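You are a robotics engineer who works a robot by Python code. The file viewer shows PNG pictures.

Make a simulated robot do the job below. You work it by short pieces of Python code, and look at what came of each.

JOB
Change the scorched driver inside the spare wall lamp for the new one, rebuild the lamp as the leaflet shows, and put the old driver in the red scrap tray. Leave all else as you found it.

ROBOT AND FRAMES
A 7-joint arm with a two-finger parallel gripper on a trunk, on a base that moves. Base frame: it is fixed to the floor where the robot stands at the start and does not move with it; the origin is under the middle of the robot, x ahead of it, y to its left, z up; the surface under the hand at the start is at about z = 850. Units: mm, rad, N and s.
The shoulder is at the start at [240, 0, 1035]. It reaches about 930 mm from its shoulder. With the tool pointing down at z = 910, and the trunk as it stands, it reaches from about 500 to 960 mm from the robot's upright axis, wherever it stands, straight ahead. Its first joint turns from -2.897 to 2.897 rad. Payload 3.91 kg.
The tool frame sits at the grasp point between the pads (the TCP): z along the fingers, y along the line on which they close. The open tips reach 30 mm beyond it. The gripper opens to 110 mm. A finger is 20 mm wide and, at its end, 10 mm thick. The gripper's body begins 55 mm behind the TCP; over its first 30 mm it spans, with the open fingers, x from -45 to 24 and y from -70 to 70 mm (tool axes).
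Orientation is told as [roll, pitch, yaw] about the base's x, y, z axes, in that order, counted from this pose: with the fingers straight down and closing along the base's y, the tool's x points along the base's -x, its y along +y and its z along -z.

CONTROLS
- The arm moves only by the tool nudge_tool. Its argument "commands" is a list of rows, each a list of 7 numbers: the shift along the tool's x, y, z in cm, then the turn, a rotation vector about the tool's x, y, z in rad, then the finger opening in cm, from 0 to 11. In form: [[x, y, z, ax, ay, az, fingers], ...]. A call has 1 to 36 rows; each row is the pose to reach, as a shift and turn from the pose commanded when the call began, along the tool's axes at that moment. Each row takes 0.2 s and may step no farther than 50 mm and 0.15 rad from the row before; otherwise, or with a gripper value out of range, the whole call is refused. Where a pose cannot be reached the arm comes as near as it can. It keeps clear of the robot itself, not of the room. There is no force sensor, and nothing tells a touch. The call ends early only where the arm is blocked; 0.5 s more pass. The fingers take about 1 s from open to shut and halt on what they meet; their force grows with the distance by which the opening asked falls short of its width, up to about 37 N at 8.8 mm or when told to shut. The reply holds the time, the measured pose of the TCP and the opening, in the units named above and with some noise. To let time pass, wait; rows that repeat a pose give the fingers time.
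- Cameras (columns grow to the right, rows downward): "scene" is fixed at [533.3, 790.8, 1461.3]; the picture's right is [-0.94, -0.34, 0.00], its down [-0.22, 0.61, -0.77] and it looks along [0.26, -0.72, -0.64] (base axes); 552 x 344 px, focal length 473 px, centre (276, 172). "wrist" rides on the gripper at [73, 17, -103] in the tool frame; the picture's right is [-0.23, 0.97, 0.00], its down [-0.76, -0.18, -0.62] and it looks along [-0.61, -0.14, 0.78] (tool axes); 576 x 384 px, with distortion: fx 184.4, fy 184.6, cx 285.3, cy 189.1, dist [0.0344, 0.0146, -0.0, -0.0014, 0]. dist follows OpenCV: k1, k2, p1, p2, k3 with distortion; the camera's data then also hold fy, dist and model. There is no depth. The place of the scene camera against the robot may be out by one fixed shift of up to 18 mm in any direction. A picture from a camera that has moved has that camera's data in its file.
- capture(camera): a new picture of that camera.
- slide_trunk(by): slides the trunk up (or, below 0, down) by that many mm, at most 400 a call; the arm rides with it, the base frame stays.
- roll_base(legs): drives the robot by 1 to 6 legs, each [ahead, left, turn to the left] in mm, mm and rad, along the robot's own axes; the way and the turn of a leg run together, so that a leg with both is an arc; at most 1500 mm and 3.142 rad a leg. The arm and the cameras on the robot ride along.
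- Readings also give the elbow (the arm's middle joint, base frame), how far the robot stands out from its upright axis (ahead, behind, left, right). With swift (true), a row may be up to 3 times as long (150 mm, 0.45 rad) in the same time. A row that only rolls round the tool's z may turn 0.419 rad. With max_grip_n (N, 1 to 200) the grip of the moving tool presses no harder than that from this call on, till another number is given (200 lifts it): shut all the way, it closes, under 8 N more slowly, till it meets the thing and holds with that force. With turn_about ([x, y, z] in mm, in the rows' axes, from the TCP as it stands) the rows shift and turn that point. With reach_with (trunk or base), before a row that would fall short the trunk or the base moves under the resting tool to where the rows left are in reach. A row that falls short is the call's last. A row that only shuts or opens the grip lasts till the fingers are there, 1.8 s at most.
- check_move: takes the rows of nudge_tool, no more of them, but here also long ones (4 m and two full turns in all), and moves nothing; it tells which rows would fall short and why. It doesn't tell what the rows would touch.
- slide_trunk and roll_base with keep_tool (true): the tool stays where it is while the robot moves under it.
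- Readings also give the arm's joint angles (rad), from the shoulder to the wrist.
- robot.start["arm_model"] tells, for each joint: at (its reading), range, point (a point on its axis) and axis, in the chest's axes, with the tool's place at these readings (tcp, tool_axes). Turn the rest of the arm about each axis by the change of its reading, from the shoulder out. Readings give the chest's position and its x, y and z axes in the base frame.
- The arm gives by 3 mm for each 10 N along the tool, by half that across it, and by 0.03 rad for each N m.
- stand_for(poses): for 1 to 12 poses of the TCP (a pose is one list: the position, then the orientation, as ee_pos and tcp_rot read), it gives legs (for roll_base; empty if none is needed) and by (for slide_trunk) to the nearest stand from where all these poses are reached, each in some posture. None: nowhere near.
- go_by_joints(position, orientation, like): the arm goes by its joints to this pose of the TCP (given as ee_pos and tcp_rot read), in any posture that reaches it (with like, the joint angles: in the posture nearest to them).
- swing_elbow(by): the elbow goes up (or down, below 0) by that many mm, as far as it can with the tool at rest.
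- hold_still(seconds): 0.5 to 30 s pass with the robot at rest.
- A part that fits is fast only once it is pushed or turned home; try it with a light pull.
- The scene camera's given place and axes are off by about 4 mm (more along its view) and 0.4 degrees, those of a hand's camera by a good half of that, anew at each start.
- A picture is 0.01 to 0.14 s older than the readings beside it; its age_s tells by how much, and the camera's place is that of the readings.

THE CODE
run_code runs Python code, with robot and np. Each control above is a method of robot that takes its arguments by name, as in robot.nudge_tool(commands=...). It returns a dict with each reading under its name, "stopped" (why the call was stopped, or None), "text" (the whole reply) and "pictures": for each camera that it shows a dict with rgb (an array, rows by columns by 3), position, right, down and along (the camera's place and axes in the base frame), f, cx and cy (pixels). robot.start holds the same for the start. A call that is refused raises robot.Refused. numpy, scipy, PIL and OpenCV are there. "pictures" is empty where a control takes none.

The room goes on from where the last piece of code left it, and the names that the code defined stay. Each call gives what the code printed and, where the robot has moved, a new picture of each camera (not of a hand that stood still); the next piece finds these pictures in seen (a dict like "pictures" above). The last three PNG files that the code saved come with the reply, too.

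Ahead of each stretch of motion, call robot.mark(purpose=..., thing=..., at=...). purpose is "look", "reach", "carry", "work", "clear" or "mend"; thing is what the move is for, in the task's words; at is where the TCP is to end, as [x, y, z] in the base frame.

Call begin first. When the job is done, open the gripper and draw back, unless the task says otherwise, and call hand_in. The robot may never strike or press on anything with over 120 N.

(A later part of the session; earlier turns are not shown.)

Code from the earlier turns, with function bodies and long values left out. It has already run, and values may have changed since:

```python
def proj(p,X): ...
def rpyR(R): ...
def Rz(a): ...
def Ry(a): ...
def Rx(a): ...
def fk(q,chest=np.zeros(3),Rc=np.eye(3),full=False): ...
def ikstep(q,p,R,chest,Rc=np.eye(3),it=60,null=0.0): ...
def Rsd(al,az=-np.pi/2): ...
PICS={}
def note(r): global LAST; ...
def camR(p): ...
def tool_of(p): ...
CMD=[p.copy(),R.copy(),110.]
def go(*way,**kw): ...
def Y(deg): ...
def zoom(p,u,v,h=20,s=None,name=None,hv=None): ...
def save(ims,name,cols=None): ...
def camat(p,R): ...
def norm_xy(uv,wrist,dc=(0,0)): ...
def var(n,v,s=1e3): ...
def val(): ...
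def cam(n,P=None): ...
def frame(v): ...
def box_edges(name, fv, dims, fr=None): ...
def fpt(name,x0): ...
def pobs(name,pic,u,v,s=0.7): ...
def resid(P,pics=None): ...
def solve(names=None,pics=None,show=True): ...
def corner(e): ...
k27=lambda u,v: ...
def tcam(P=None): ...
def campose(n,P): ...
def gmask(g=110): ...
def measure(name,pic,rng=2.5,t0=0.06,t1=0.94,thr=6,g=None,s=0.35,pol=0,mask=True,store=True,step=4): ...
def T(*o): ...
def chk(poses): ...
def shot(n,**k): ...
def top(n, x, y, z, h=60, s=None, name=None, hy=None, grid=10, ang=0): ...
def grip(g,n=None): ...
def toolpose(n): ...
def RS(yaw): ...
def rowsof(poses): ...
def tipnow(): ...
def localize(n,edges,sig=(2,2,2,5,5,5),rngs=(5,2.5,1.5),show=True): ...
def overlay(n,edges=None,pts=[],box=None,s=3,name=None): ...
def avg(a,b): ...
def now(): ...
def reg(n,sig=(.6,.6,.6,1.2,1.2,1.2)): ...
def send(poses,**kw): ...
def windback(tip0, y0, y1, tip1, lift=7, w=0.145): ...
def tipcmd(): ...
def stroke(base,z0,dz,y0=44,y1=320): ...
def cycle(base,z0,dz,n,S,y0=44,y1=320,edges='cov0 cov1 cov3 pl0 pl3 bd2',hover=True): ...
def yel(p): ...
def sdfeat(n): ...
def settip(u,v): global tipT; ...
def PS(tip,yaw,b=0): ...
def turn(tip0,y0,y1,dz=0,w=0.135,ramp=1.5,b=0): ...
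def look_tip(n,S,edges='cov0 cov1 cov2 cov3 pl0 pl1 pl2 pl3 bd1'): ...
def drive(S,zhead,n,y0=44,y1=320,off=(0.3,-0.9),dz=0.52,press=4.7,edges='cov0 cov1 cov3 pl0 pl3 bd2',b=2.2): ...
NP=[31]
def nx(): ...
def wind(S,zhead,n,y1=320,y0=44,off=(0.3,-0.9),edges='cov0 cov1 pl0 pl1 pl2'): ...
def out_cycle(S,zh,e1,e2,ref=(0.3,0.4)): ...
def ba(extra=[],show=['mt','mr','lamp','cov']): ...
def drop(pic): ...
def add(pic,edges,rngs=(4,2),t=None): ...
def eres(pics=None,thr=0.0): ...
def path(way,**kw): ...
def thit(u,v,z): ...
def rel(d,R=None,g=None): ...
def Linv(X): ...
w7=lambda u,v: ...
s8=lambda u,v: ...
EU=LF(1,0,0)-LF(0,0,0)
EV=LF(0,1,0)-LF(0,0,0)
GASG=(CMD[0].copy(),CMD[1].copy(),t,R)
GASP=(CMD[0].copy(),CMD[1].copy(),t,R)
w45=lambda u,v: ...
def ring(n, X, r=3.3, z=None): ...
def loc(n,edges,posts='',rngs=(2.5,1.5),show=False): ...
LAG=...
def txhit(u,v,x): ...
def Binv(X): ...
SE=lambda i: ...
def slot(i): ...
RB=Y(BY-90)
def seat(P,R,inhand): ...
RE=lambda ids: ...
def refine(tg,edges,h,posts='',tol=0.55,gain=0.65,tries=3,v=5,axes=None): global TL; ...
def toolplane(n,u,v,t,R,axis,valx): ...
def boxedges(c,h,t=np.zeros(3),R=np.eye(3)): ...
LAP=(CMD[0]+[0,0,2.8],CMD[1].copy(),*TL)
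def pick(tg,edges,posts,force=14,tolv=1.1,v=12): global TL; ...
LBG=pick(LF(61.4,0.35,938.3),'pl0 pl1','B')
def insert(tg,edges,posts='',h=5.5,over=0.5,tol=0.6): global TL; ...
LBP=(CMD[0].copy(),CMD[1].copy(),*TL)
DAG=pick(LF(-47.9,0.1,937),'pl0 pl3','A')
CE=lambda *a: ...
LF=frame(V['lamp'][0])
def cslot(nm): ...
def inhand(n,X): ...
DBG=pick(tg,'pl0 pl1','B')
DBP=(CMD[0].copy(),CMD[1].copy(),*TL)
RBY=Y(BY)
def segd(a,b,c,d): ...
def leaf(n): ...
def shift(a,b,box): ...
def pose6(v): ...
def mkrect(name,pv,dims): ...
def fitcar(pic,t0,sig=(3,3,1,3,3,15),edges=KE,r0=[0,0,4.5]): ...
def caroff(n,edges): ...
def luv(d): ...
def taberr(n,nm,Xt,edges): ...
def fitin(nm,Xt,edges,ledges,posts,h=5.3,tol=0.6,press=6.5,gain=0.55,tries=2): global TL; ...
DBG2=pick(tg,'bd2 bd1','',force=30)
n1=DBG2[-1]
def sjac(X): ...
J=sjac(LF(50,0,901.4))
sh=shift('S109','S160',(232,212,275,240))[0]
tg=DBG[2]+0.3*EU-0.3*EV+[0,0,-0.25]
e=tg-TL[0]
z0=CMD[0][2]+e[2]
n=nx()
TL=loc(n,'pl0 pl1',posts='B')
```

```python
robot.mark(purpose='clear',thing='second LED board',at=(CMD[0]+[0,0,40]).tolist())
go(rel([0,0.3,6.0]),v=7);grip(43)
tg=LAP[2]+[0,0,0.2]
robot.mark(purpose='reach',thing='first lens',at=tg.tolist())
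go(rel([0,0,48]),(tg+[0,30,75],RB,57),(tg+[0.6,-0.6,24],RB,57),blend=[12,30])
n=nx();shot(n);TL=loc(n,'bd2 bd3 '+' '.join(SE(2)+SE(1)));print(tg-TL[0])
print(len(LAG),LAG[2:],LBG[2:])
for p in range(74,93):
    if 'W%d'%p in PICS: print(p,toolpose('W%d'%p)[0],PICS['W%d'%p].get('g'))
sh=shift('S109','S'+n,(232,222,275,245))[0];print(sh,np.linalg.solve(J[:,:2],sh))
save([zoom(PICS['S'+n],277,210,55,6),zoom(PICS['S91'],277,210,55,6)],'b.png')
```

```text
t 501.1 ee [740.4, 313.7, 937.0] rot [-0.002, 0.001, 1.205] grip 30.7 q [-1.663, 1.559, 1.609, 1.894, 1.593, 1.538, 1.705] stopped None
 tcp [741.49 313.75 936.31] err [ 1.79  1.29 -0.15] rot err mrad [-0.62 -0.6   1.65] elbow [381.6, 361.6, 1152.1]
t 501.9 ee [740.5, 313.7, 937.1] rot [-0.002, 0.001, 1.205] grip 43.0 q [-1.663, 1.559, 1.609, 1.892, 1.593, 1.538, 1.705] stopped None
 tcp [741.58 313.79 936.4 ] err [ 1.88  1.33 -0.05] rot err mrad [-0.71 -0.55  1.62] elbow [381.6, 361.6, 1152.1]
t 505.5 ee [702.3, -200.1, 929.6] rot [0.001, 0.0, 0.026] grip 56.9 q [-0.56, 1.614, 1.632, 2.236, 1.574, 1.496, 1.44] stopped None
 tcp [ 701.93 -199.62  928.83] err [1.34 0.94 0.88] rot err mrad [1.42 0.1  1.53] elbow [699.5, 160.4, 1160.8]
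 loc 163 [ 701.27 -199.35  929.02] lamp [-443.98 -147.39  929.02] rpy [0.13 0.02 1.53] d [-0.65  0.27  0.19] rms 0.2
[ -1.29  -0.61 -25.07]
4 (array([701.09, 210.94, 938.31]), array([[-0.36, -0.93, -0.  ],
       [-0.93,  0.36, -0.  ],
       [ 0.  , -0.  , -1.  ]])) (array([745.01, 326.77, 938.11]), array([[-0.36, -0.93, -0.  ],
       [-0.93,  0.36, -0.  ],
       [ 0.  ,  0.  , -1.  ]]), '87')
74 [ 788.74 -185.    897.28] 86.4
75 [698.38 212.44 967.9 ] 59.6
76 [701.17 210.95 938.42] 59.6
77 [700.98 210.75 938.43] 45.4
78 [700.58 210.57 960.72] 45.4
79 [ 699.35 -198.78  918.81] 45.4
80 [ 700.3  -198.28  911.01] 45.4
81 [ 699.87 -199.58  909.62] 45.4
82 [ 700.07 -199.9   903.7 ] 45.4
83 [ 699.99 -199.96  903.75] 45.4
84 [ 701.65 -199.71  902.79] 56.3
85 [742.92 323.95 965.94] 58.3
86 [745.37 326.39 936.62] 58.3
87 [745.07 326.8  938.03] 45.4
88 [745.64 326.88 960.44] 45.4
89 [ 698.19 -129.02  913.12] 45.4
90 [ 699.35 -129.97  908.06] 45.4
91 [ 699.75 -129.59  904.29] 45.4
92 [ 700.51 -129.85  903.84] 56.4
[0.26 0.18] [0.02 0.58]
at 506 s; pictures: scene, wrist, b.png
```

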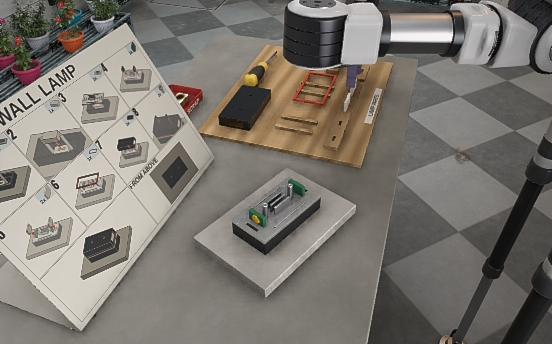

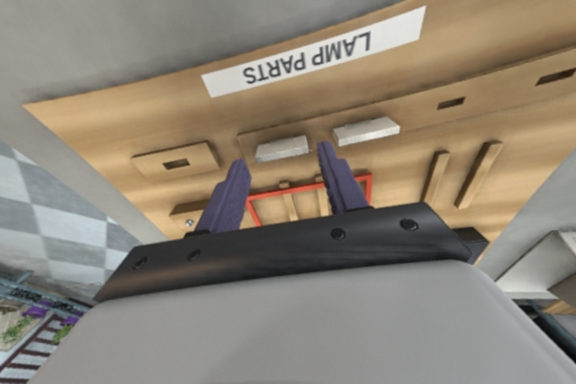

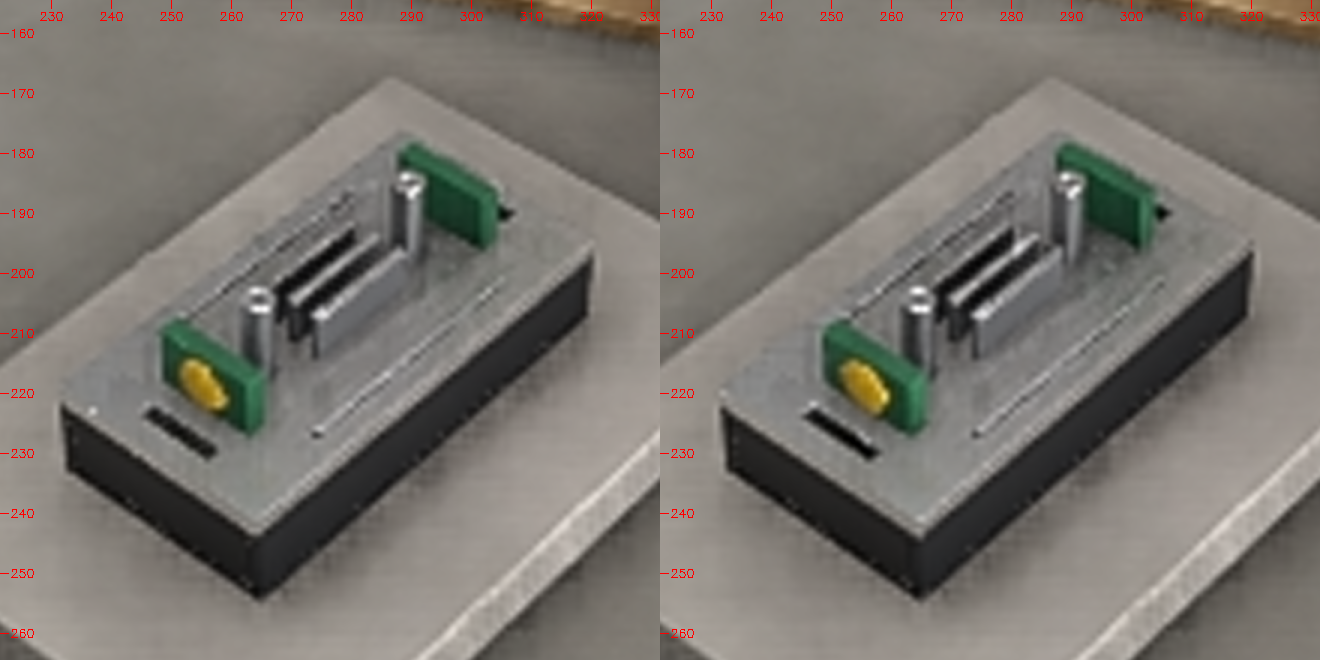

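```python
for bx in[(240,205,270,235),(285,175,312,200)]:
    sh=shift('S91','S163',bx);print(sh,np.linalg.solve(J[:,:2],sh[0]))
RED='bd2 bd3 '+' '.join(SE(2)+SE(1))
LAG2=pick(tg,RED,'',force=30);n1=LAG2[-1]
print('in hand vs 83',shift('W83','W'+n1,(266,146,298,178)),TL[0]-LAP[2])
tg=LAG[2]-0.35*EU-0.4*EV
robot.mark(purpose='carry',thing='first lens into its slot in the carrier',at=tg.tolist())
go(rel([0,0,14]),rel([0,0,85]),(tg+[0,-22,48],DAG[1],0),(tg+[-0.3,-1.0,9],DAG[1],0),blend=[0,35,15])
n=nx();shot(n);TL=loc(n,'pl0 pl3');print(tg-TL[0])
save([overlay('W'+n,CE('LA'),s=5,box=(220,105,350,205)),overlay('W77',CE('LA'),s=5,box=(220,105,350,205)),overlay('W78',CE('LA'),s=5,box=(220,105,350,205)),overlay('W'+n1,None,s=5,box=(220,105,350,205))],'a.png',2)
```

```text
(array([-0.22, -0.21]), 0.98) [-0.11 -0.58]
(array([ 0.09, -0.05]), 0.989) [-0.17  0.03]
t 506.6 ee [699.2, -199.3, 904.1] rot [-0.001, 0.0, 0.026] grip 56.9 q [-0.553, 1.587, 1.693, 2.234, 1.634, 1.464, 1.431] stopped None
 tcp [ 698.63 -199.77  904.02] err [-1.19  1.16  1.15] rot err mrad [-0.52  1.03  1.53] elbow [703.7, 158.9, 1148.5]
 loc 164 [ 699.5  -199.81  903.64] lamp [-445.04 -145.91  903.64] rpy [0.01 0.06 1.51] d [ 0.87 -0.04 -0.39] rms 0.2
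  left (tool) [-0.48 -0.16 -0.31]
t 507.8 ee [699.2, -199.2, 904.0] rot [-0.001, 0.0, 0.026] grip 45.0 q [-0.553, 1.587, 1.693, 2.236, 1.634, 1.464, 1.431] stopped None
 tcp [ 698.57 -199.67  903.92] err [-1.24  1.26  1.05] rot err mrad [-0.55  1.1   1.58] elbow [703.7, 158.9, 1148.5]
 loc 165 [ 699.42 -199.77  903.59] lamp [-445.04 -145.82  903.59] rpy [0.   0.06 1.51] d [ 0.85 -0.11 -0.33] rms 0.2
in hand vs 83 (array([-0.61,  0.63]), 0.997) [-0.57  0.18 -0.16]
t 511.1 ee [699.1, 211.9, 946.0] rot [-0.001, 0.003, 1.204] grip 45.0 q [-1.695, 1.597, 1.571, 2.22, 1.546, 1.553, 1.414] stopped None
 tcp [699.18 211.45 945.77] err [-1.86  1.98 -1.54] rot err mrad [-3.08  2.03  0.68] elbow [369.3, 359.6, 1154.6]
 loc 166 [699.45 210.81 946.  ] lamp [-61.65   1.13 946.  ] rpy [ 0.03  0.22 69.02] d [ 0.27 -0.65  0.23] rms 0.15
[ 1.89 -0.34 -7.69]
at 511 s; pictures: scene, wrist, a.png
```

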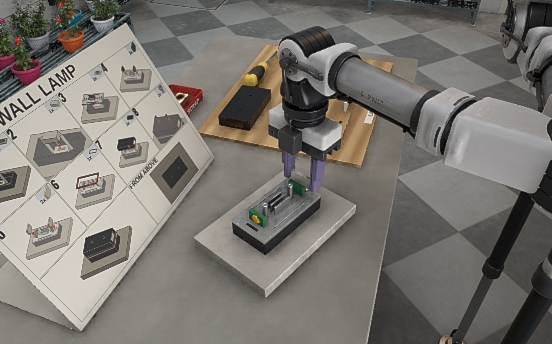

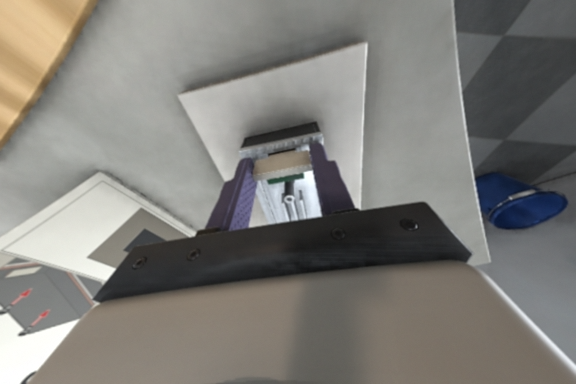

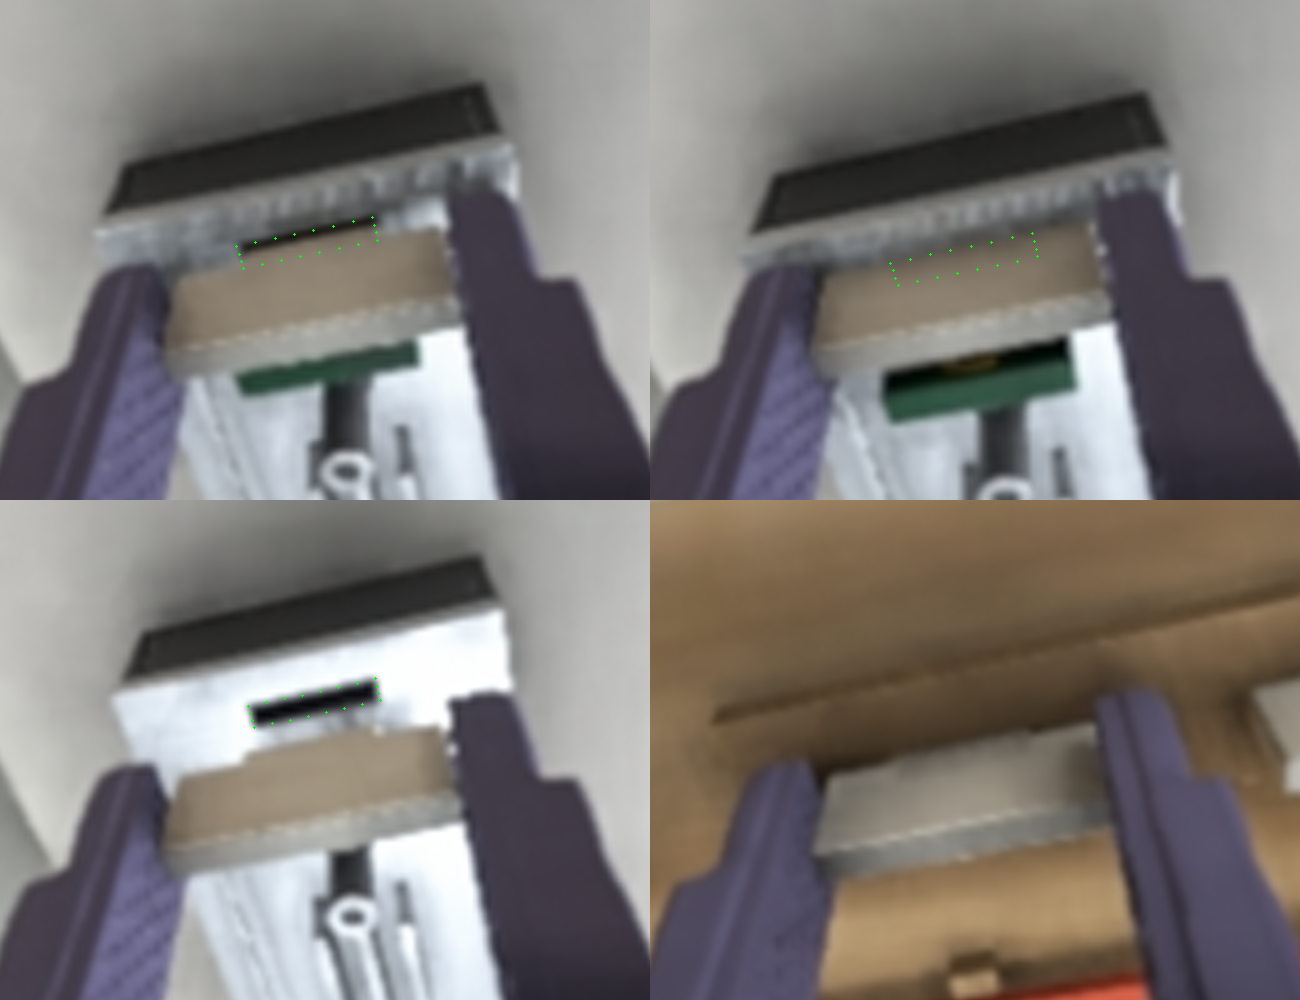

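```python
def taberr2(n,P,Xt):
    t,R=toolpose('W'+n);return P-(t+R@Xt)
t,R=toolpose('W77');XLA=R.T@(cslot('LA')-t);print(XLA);XL=XLA+[-0.35,0,-0.15]
print([ (e,measure(e,'W166',rng=1.3,step=2,store=False),measure(e,'W78',rng=1.3,step=2,store=False)) for e in CE('LA')])
def fitin2(P,Xt,ledges,posts,h=5.3,tol=0.6,press=6.3,gain=0.55,tries=2):
    global TL
    n=str(NP[0]-1);e=taberr2(n,P,Xt);print('err',luv(e))
    for k in range(tries):
        if np.linalg.norm(e[:2])<tol: break
        d=np.r_[e[:2]*gain,e[2]+h if abs(e[2]+h)>1 else 0]
        if d[2]<-3: go(rel([d[0],d[1],d[2]*0.4]),rel(d),v=4,blend=1)
        else: go(rel(d),v=3)
        n=nx();shot(n);TL=loc(n,ledges,posts);e=taberr2(n,P,Xt);print('err',luv(e))
    if np.linalg.norm(e[:2])>tol+0.25: return False
    z0=CMD[0][2]+e[2]
    go(rel([e[0]*0.4,e[1]*0.4,e[2]-press]),v=2.8)
    n=nx();shot(n);TL=loc(n,ledges,posts);e=taberr2(n,P,Xt);print('after push',luv(e),'neutral z',z0)
    return True
ok=fitin2(cslot('LA')-0.17*EU,XL,'pl0 pl3','',h=5.8);print(ok)
n=str(NP[0]-1)
save([overlay('W'+n,None,s=5,box=(220,105,350,215)),overlay('W77',None,s=5,box=(220,105,350,215))],'a.png')
save([zoom(PICS['S'+n],300,183,22,15),zoom(PICS['S77'],300,183,22,15)],'b.png')
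```

```text
[-0.07  0.38 37.08]
[('cLA0', (2, -0.29, 0.05), (2, 0.02, 0.06)), ('cLA1', (3, -1.12, 0.05), (12, -0.04, 0.03)), ('cLA2', None, (2, -0.19, 0.03)), ('cLA3', (3, 0.54, 0.05), (12, -0.03, 0.05))]
err [ 0.02 -1.47 -7.72]
t 511.8 ee [700.3, 209.3, 945.8] rot [-0.001, 0.003, 1.204] grip 45.0 q [-1.689, 1.595, 1.574, 2.218, 1.548, 1.553, 1.412] stopped None
 tcp [700.78 209.23 945.63] err [-1.01  0.04  0.24] rot err mrad [-3.74  2.03  0.61] elbow [375.5, 361.5, 1154.7]
 loc 167 [700.81 209.99 945.56] lamp [-61.93  -0.43 945.56] rpy [ 0.04  0.23 69.01] d [ 0.03  0.75 -0.07] rms 0.18
err [ 0.31  0.09 -7.28]
t 513.5 ee [700.4, 211.0, 938.7] rot [-0.001, 0.0, 1.204] grip 45.0 q [-1.688, 1.59, 1.592, 2.217, 1.569, 1.543, 1.408] stopped None
 tcp [701.25 210.1  938.79] err [-0.56  0.78  6.98] rot err mrad [-0.45 -0.66 -0.15] elbow [371.8, 362.9, 1152.3]
 loc 168 [701.24 210.25 938.77] lamp [-61.53  -0.74 938.77] rpy [-0.04  0.01 68.97] d [-0.01  0.15 -0.03] rms 0.14
after push [-0.23  0.45 -0.48] neutral z 938.1136801227451
True
at 514 s; pictures: scene, wrist, a.png, b.png
```

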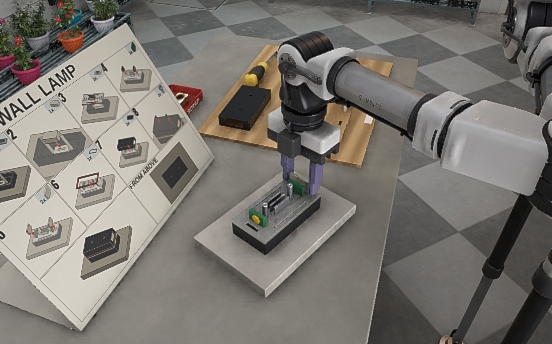

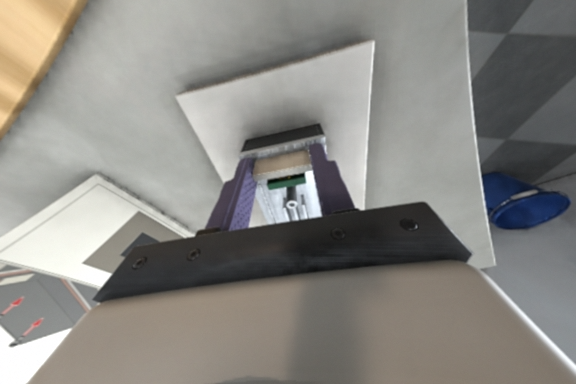

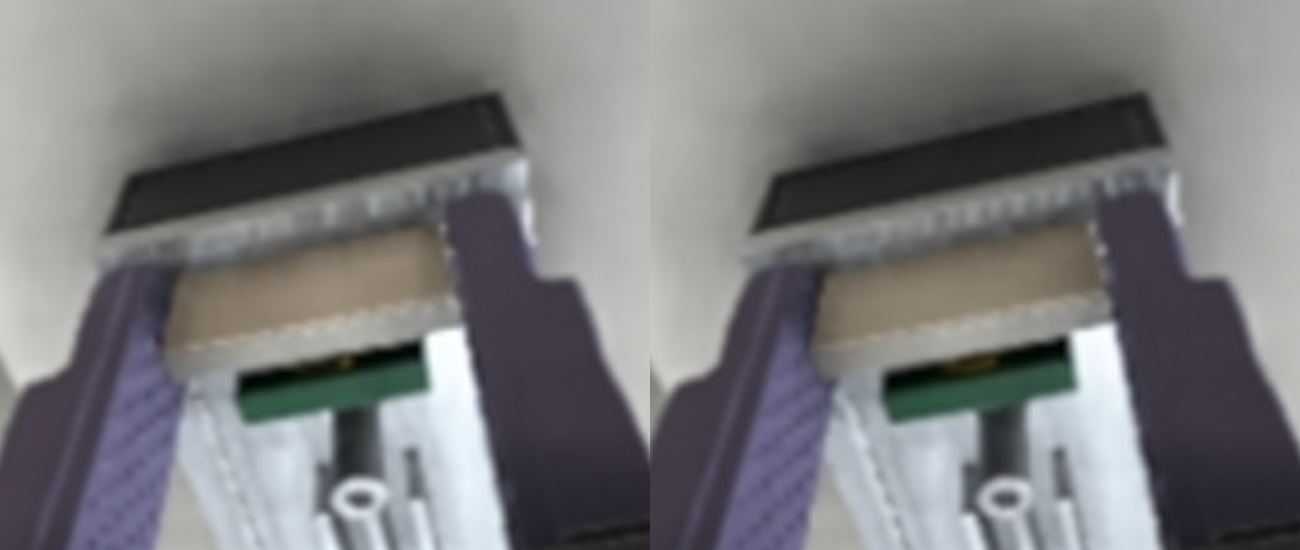

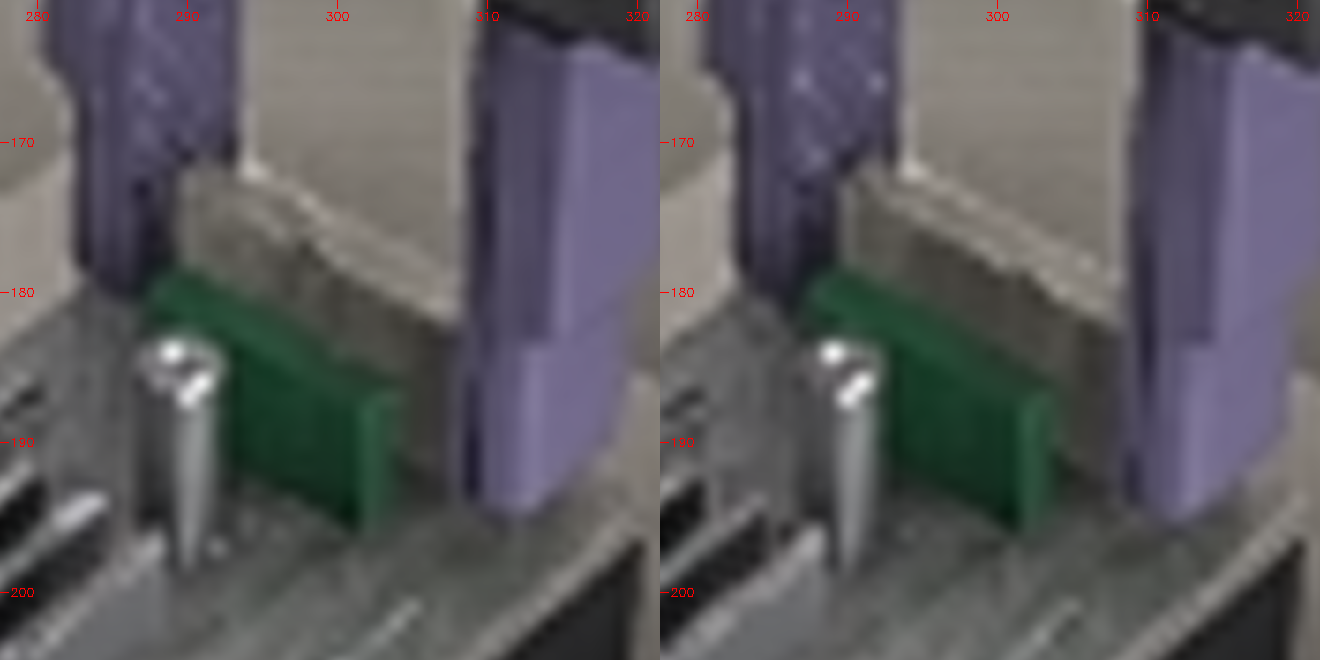

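```python
robot.mark(purpose='clear',thing='first lens',at=(CMD[0]+[0,0,40]).tolist())
go(rel([0,0,6.6]),v=7);grip(56)
tg=LBP[2]+[-0.6,0,0]
robot.mark(purpose='reach',thing='second lens',at=tg.tolist())
go(rel([0,0,42]),(tg+[0,25,70],RB,57),(tg+[0.2,-0.6,24],RB,57),blend=[12,30])
RED='bd2 '+' '.join(SE(2)+SE(4))
n=nx();shot(n);TL=loc(n,RED);print(tg-TL[0]);nS=n
LBG2=pick(tg,RED,'',force=30);n1=LBG2[-1]
print('in hand vs 91',shift('W91','W'+n1,(266,146,298,178)),TL[0]-LBP[2])
save([overlay('W'+n1,None,s=6,box=(230,125,340,195)),overlay('W91',None,s=6,box=(230,125,340,195))],'a.png')
save([zoom(PICS['S'+n1],297,187,22,15),zoom(PICS['S73'],297,187,22,15)],'b.png')
```

```text
t 514.3 ee [700.5, 211.2, 938.7] rot [0.001, 0.003, 1.204] grip 45.0 q [-1.688, 1.59, 1.59, 2.217, 1.564, 1.543, 1.41] stopped None
 tcp [701.58 210.25 938.55] err [-0.23  0.94  0.14] rot err mrad [-3.8   3.05 -0.24] elbow [371.8, 362.9, 1152.3]
t 515.2 ee [700.9, 211.3, 938.9] rot [0.003, 0.003, 1.204] grip 55.9 q [-1.688, 1.592, 1.59, 2.215, 1.562, 1.545, 1.41] stopped None
 tcp [701.83 210.3  938.7 ] err [0.02 0.99 0.29] rot err mrad [-3.45  3.98 -0.24] elbow [372.9, 363.1, 1155.6]
t 518.6 ee [701.8, -128.1, 928.4] rot [0.003, -0.001, 0.022] grip 56.9 q [-0.78, 1.583, 1.641, 2.337, 1.609, 1.515, 1.562] stopped None
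 tcp [ 701.59 -128.61  927.76] err [ 2.24  1.58 -0.53] rot err mrad [ 3.61  0.36 -4.03] elbow [661.8, 228.9, 1156.0]
 loc 169 [ 700.79 -129.74  927.88] lamp [-379.15 -122.02  927.88] rpy [0.17 0.03 1.23] d [-0.81 -1.13  0.12] rms 0.23
[ -1.64   0.15 -23.59]
t 519.7 ee [698.8, -130.4, 904.0] rot [0.003, -0.001, 0.022] grip 56.9 q [-0.777, 1.559, 1.702, 2.332, 1.67, 1.487, 1.56] stopped None
 tcp [ 700.03 -130.38  903.96] err [ 1.66 -0.19 -0.73] rot err mrad [ 3.94  0.19 -2.72] elbow [660.2, 229.1, 1147.0]
 loc 170 [ 700.27 -129.85  904.85] lamp [-379.45 -121.58  904.85] rpy [0.24 0.01 1.26] d [0.24 0.53 0.88] rms 0.2
  left (tool) [1.11 0.29 0.56]
t 520.7 ee [698.7, -130.2, 904.1] rot [0.0, -0.001, 0.023] grip 44.9 q [-0.782, 1.559, 1.702, 2.335, 1.672, 1.484, 1.562] stopped None
 tcp [ 699.28 -129.71  904.48] err [ 0.91  0.48 -0.22] rot err mrad [-1.   -1.32 -2.54] elbow [660.9, 229.1, 1145.4]
 loc 171 [ 700.18 -129.61  905.02] lamp [-379.25 -121.41  905.02] rpy [-0.06 -0.08  1.28] d [0.9  0.1  0.55] rms 0.19
in hand vs 91 (array([-0.6 , -1.18]), 0.99) [ 0.42 -0.02  0.74]
at 521 s; pictures: scene, wrist, a.png, b.png
```

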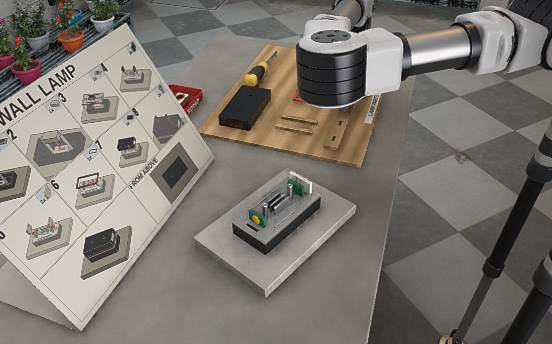

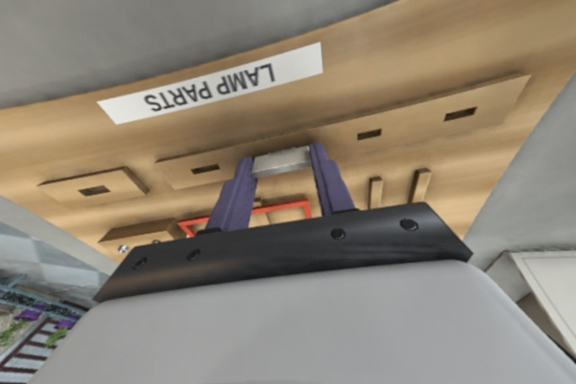

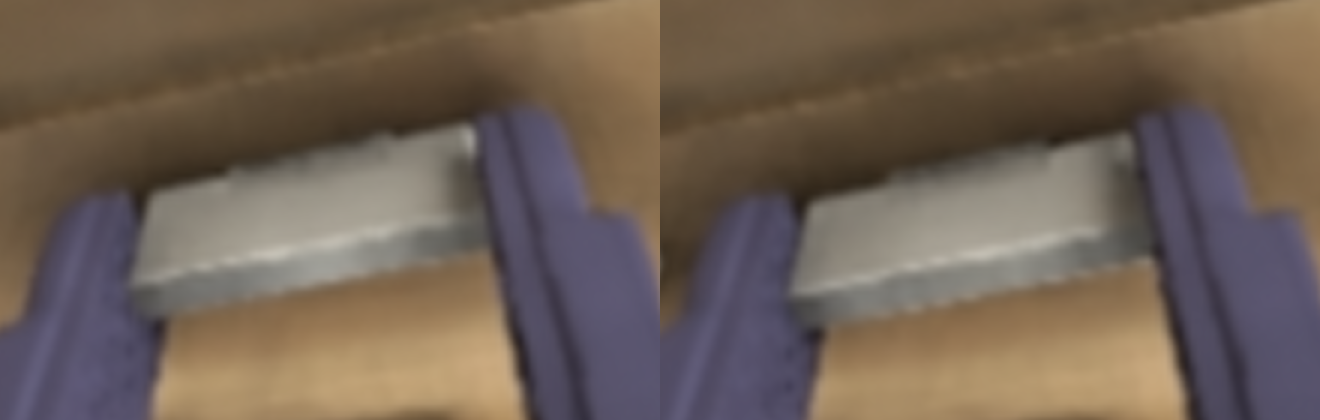

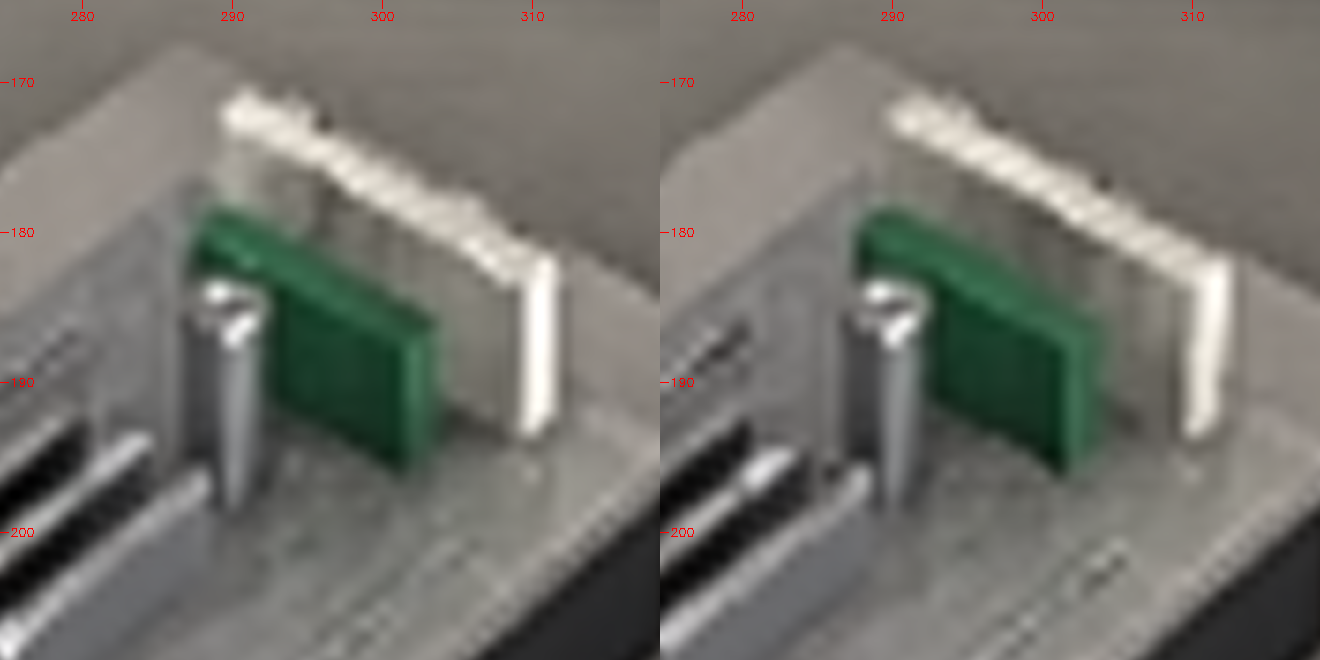

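```python
sh=shift('S91','S171',(240,205,270,235));co=np.linalg.solve(J[:,:2],sh[0]);print(sh,co)
t,R=toolpose('W87');XLB=R.T@(cslot('LB')-t);print(XLB);XL=XLB+[0.65,0,0.6]
PB=cslot('LB')+co[0]*EU+co[1]*EV
tg=seat(PB,DAG[1],XL);print(tg,Linv(tg))
robot.mark(purpose='carry',thing='second lens into its slot in the carrier',at=tg.tolist())
go(rel([0,0,14]),rel([0,0,90]),(tg+[0,-12,50],DAG[1],0),(tg+[-0.2,-1.0,9],DAG[1],0),blend=[0,35,12])
n=nx();shot(n);TL=loc(n,'pl0 pl1',posts='B');print(luv(taberr2(n,PB,XL)))
save([overlay('W'+n,CE('LB'),s=5,box=(220,105,350,205)),overlay('W87',CE('LB'),s=5,box=(220,105,350,205))],'a.png')
save([zoom(PICS['S'+n],252,218,22,15),zoom(PICS['S87'],252,218,22,15)],'b.png')
```

```text
(array([-0.13,  0.15]), 0.991) [0.38 0.07]
[ 1.44  0.5  36.68]
[745.29 327.73 938.63] [ 63.93   0.19 938.63]
t 524.4 ee [742.3, 328.1, 947.6] rot [0.002, -0.004, 1.201] grip 44.9 q [-1.658, 1.566, 1.56, 1.848, 1.578, 1.583, 1.749] stopped None
 tcp [743.84 328.09 948.  ] err [-1.25  1.35  0.37] rot err mrad [ 4.49  1.11 -3.24] elbow [384.5, 362.0, 1145.2]
 loc 172 [744.11 327.73 947.69] lamp [ 63.51   1.28 947.69] rpy [ 0.15 -0.19 68.82] d [ 0.27 -0.36 -0.31] rms 0.15
[ 0.3  -1.2  -9.05]
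at 524 s; pictures: scene, wrist, a.png, b.png
```

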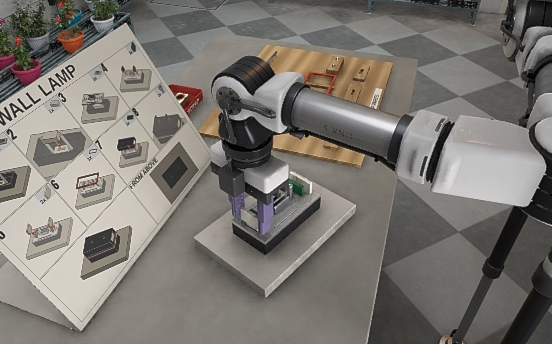

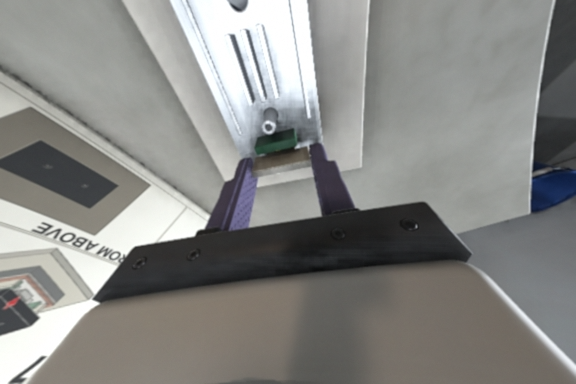

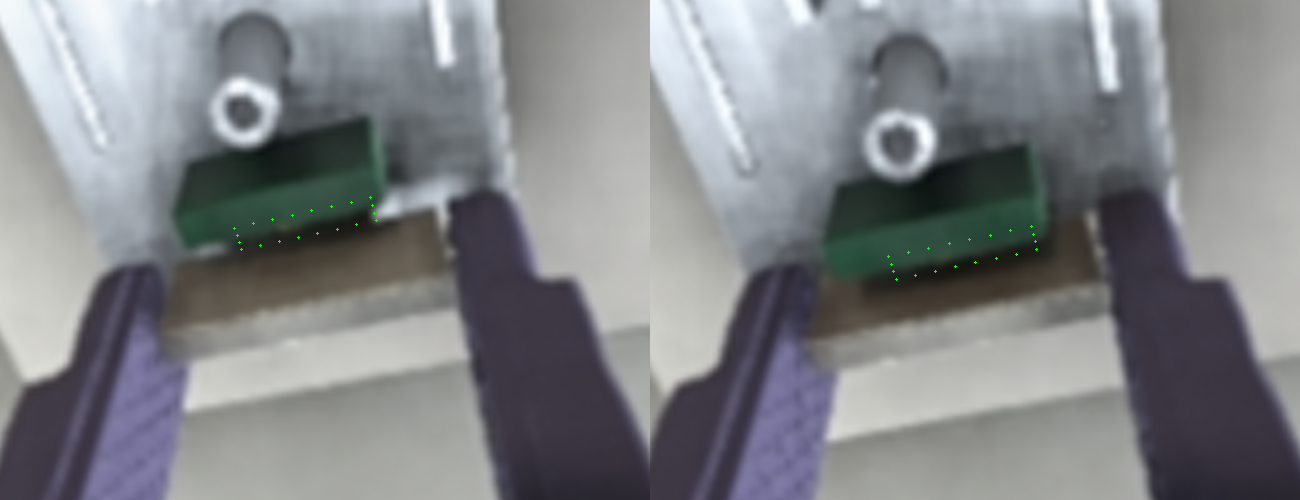

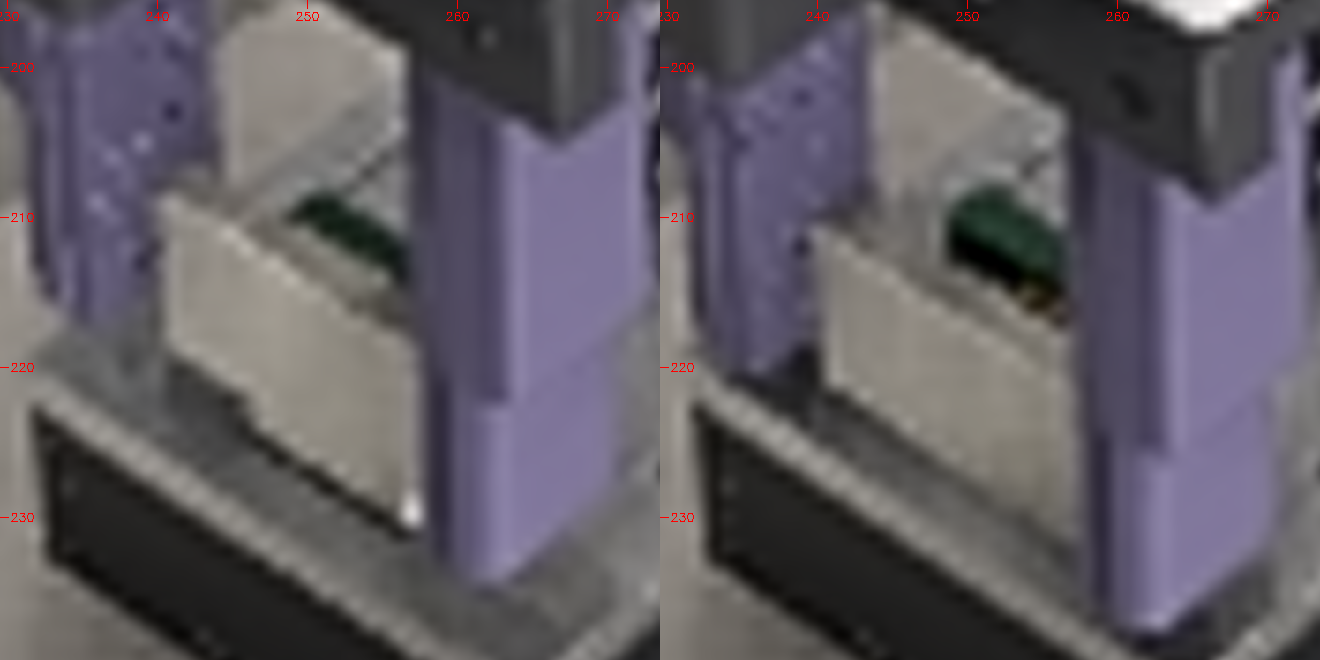

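```python
ok=fitin2(PB,XL,'pl0 pl1','B',h=7.0,gain=0.5,press=7);print(ok)
n=str(NP[0]-1)
save([overlay('W'+n,None,s=5,box=(220,105,350,205)),overlay('W87',None,s=5,box=(220,105,350,205))],'a.png')
save([zoom(PICS['S'+n],252,218,22,15),zoom(PICS['S87'],252,218,22,15)],'b.png')
```

```text
err [ 0.3  -1.2  -9.05]
t 525.2 ee [745.7, 328.3, 945.0] rot [0.002, -0.002, 1.201] grip 44.9 q [-1.653, 1.56, 1.566, 1.847, 1.581, 1.58, 1.747] stopped None
 tcp [746.39 327.8  945.08] err [ 0.69  1.15 -0.5 ] rot err mrad [ 2.6   1.78 -2.93] elbow [386.4, 361.9, 1148.1]
 loc 173 [745.83 326.95 944.99] lamp [ 63.4   -0.6  944.99] rpy [ 0.13 -0.1  68.84] d [-0.56 -0.85 -0.09] rms 0.17
err [ 0.47  0.69 -6.36]
t 525.4 ee [745.6, 328.3, 945.2] rot [0.002, -0.002, 1.201] grip 44.9 q [-1.653, 1.56, 1.566, 1.847, 1.581, 1.58, 1.747] stopped None
 tcp [746.26 327.81 945.29] err [ 0.79  0.81 -0.28] rot err mrad [ 2.63  1.56 -2.86] elbow [386.4, 361.9, 1148.1]
 loc 174 [745.79 327.04 945.15] lamp [ 63.46  -0.53 945.15] rpy [ 0.12 -0.1  68.84] d [-0.47 -0.77 -0.14] rms 0.13
err [ 0.4   0.63 -6.52]
t 526.9 ee [744.4, 327.5, 939.2] rot [-0.003, -0.002, 1.199] grip 44.9 q [-1.656, 1.552, 1.576, 1.845, 1.592, 1.569, 1.752] stopped None
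 tcp [744.86 328.02 939.89] err [-0.43  0.78  7.84] rot err mrad [ 0.8  -3.32 -3.72] elbow [385.7, 363.2, 1145.3]
 loc 175 [744.66 327.57 939.94] lamp [ 63.55   0.71 939.94] rpy [-0.17 -0.11 68.79] d [-0.2  -0.45  0.05] rms 0.11
after push [ 0.3  -0.42 -1.3 ] neutral z 939.0533895403876
True
at 527 s; pictures: scene, wrist, a.png, b.png
```

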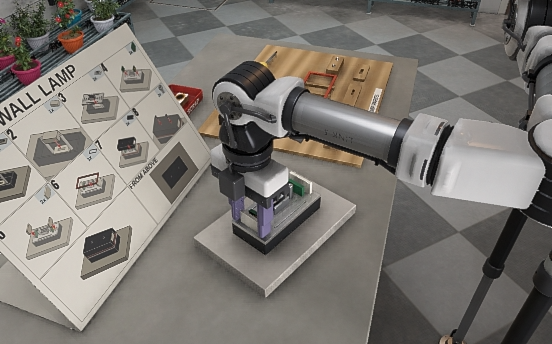

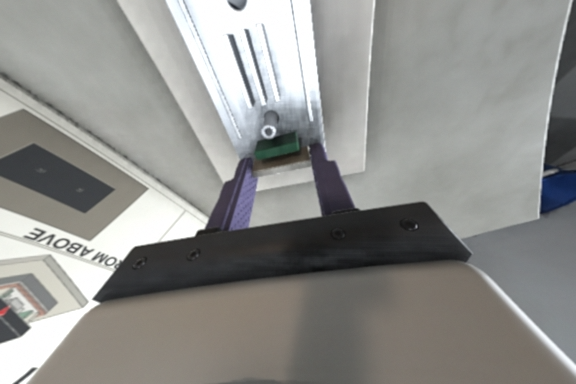

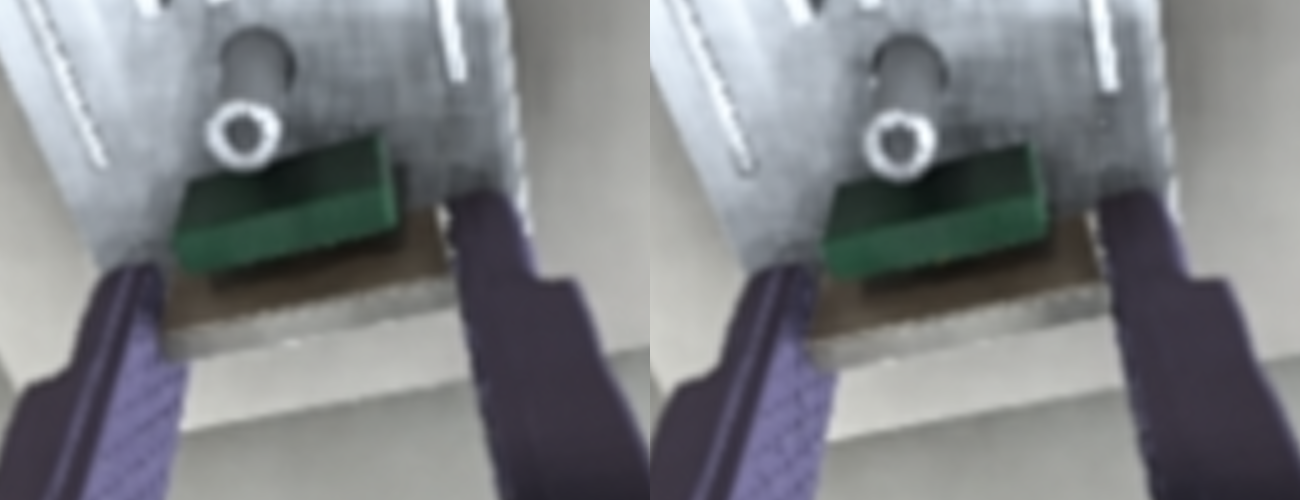

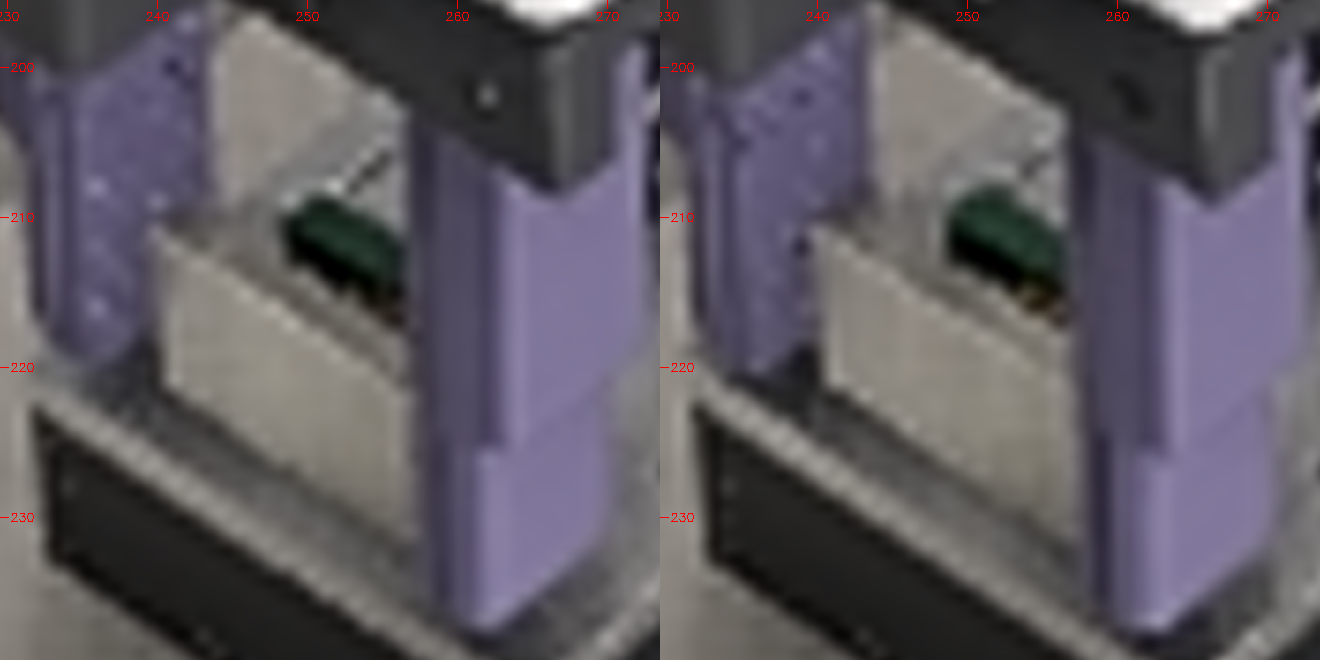

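```python
robot.mark(purpose='work',thing='press the second lens home',at=(TL[0]-[0,0,1]).tolist())
go(rel([0,0,-3.5]),v=2.5)
n=nx();shot(n);TL=loc(n,'pl0 pl1','B');print(luv(taberr2(n,PB,XL)))
print('vs175',shift('S175','S'+n,(238,207,256,232)),shift('W175','W'+n,(260,122,279,140)),shift('W175','W'+n,(266,160,298,178)))
save([zoom(PICS['S'+n],250,220,17,15),zoom(PICS['S83'],250,220,17,15),zoom(PICS['S171'],250,220,17,15)],'b.png')
```

```text
t 527.8 ee [744.3, 327.4, 939.2] rot [-0.006, -0.005, 1.2] grip 44.9 q [-1.656, 1.552, 1.576, 1.847, 1.593, 1.567, 1.751] stopped None
 tcp [744.4  327.69 939.6 ] err [-0.88  0.45 11.05] rot err mrad [ 2.86 -6.15 -3.27] elbow [384.3, 361.8, 1143.6]
 loc 176 [744.59 327.56 939.81] lamp [ 63.52   0.77 939.81] rpy [-0.27 -0.29 68.81] d [ 0.19 -0.13  0.21] rms 0.08
[ 0.22 -0.41 -1.17]
vs175 (array([0.05, 0.05]), 0.999) (array([-0.03,  0.16]), 0.993) (array([-0.12,  0.01]), 0.998)
at 528 s; pictures: scene, wrist, b.png
```

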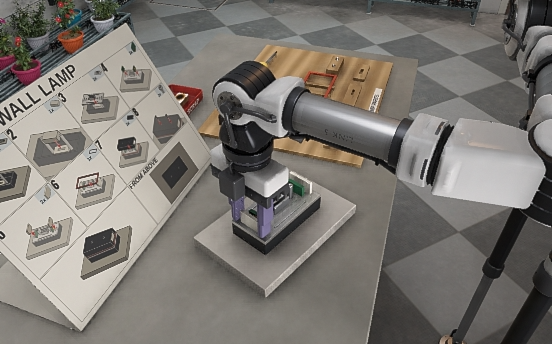

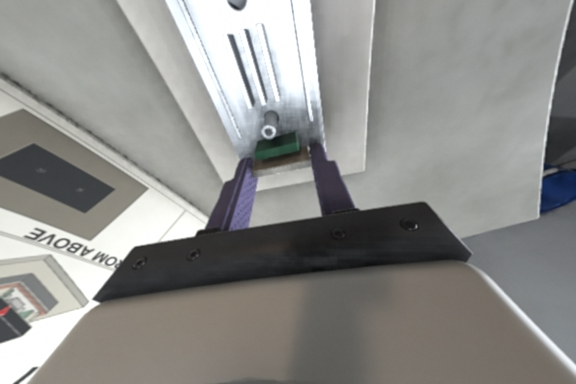

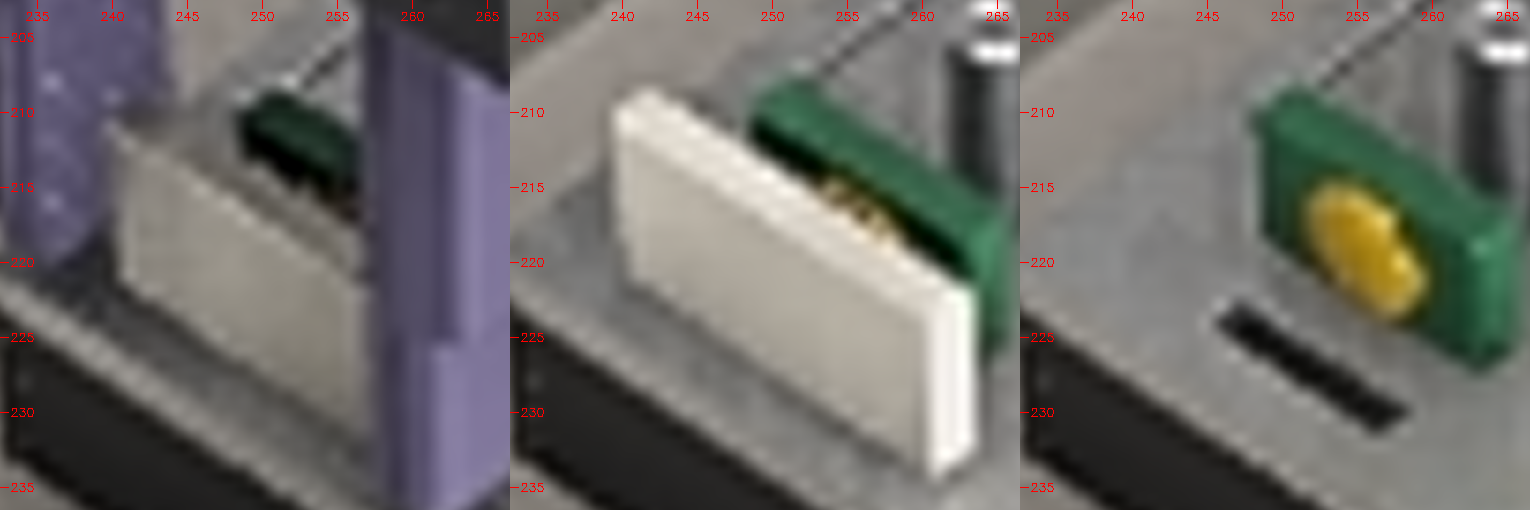

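```python
robot.mark(purpose='clear',thing='second lens',at=(CMD[0]+[0,0,40]).tolist())
go(rel([-0.3,0,10.6]),v=8);grip(56)
print(GASP,GASG)
tg=np.array([788.4,-185.5,898.0])
robot.mark(purpose='reach',thing='gasket',at=tg.tolist())
go(rel([0,0,48]),(tg+[-3,30,80],RBY,86),(tg+[0.3,-0.8,26],RBY,86),blend=[12,30])
n=nx();shot(n);TL=loc(n,'bd0 bd2');print(tg-TL[0])
for bx in[(236,204,270,238),(285,168,316,198)]:
    sh=shift('S73','S'+n,bx);print(sh,np.linalg.solve(J[:,:2],sh[0]))
save([zoom(PICS['S'+n],277,207,48,8),zoom(PICS['S73'],277,207,48,8)],'b.png')
save([overlay('W'+n,None,s=2.5,box=(130,0,430,240)),overlay('W74',None,s=2.5,box=(130,0,430,240))],'a.png')
```

```text
t 528.6 ee [744.5, 327.4, 939.3] rot [-0.001, -0.001, 1.203] grip 44.9 q [-1.656, 1.555, 1.574, 1.848, 1.588, 1.571, 1.751] stopped None
 tcp [745.26 327.94 939.07] err [ 0.28  0.7  -0.09] rot err mrad [ 1.26 -0.77 -2.55] elbow [383.3, 362.6, 1144.9]
t 529.4 ee [743.6, 327.3, 938.9] rot [0.001, -0.003, 1.203] grip 56.1 q [-1.658, 1.555, 1.576, 1.852, 1.59, 1.569, 1.745] stopped None
 tcp [744.34 327.35 938.54] err [-0.64  0.11 -0.61] rot err mrad [ 2.81 -0.44 -1.82] elbow [383.3, 362.6, 1144.9]
(array([ 789.2, -187.5,  897.2]), array([[ 0.03, -1.  ,  0.  ],
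       [-1.  , -0.03,  0.  ],
       [ 0.  ,  0.  , -1.  ]]), array([ 788.41, -185.48,  898.24]), array([[ 0.02, -1.  , -0.  ],
       [-1.  , -0.02, -0.  ],
       [ 0.  ,  0.  , -1.  ]])) (array([723.69, 267.23, 933.5 ]), array([[-0.36, -0.93,  0.  ],
       [-0.93,  0.36,  0.  ],
       [ 0.  ,  0.  , -1.  ]]), array([722.66, 267.8 , 933.44]), array([[-0.36, -0.93,  0.01],
       [-0.93,  0.36, -0.  ],
       [ 0.  , -0.01, -1.  ]]))
t 533.0 ee [788.7, -186.3, 923.4] rot [0.002, -0.002, 1.599] grip 86.4 q [-0.564, 1.583, 1.663, 1.993, 1.595, 1.485, 0.113] stopped None
 tcp [ 788.9  -186.07  923.38] err [ 0.2   0.23 -0.62] rot err mrad [1.82 2.94 2.9 ] elbow [701.3, 162.1, 1161.4]
 loc 177 [ 788.63 -186.08  923.49] lamp [-400.32 -224.21  923.49] rpy [ 0.18 -0.1  91.63] d [-0.27 -0.01  0.1 ] rms 0.27
[ -0.23   0.58 -25.49]
(array([0.09, 0.09]), 0.997) [0.05 0.24]
(array([-0.39,  0.07]), 0.978) [ 0.52 -0.37]
at 533 s; pictures: scene, wrist, b.png, a.png
```

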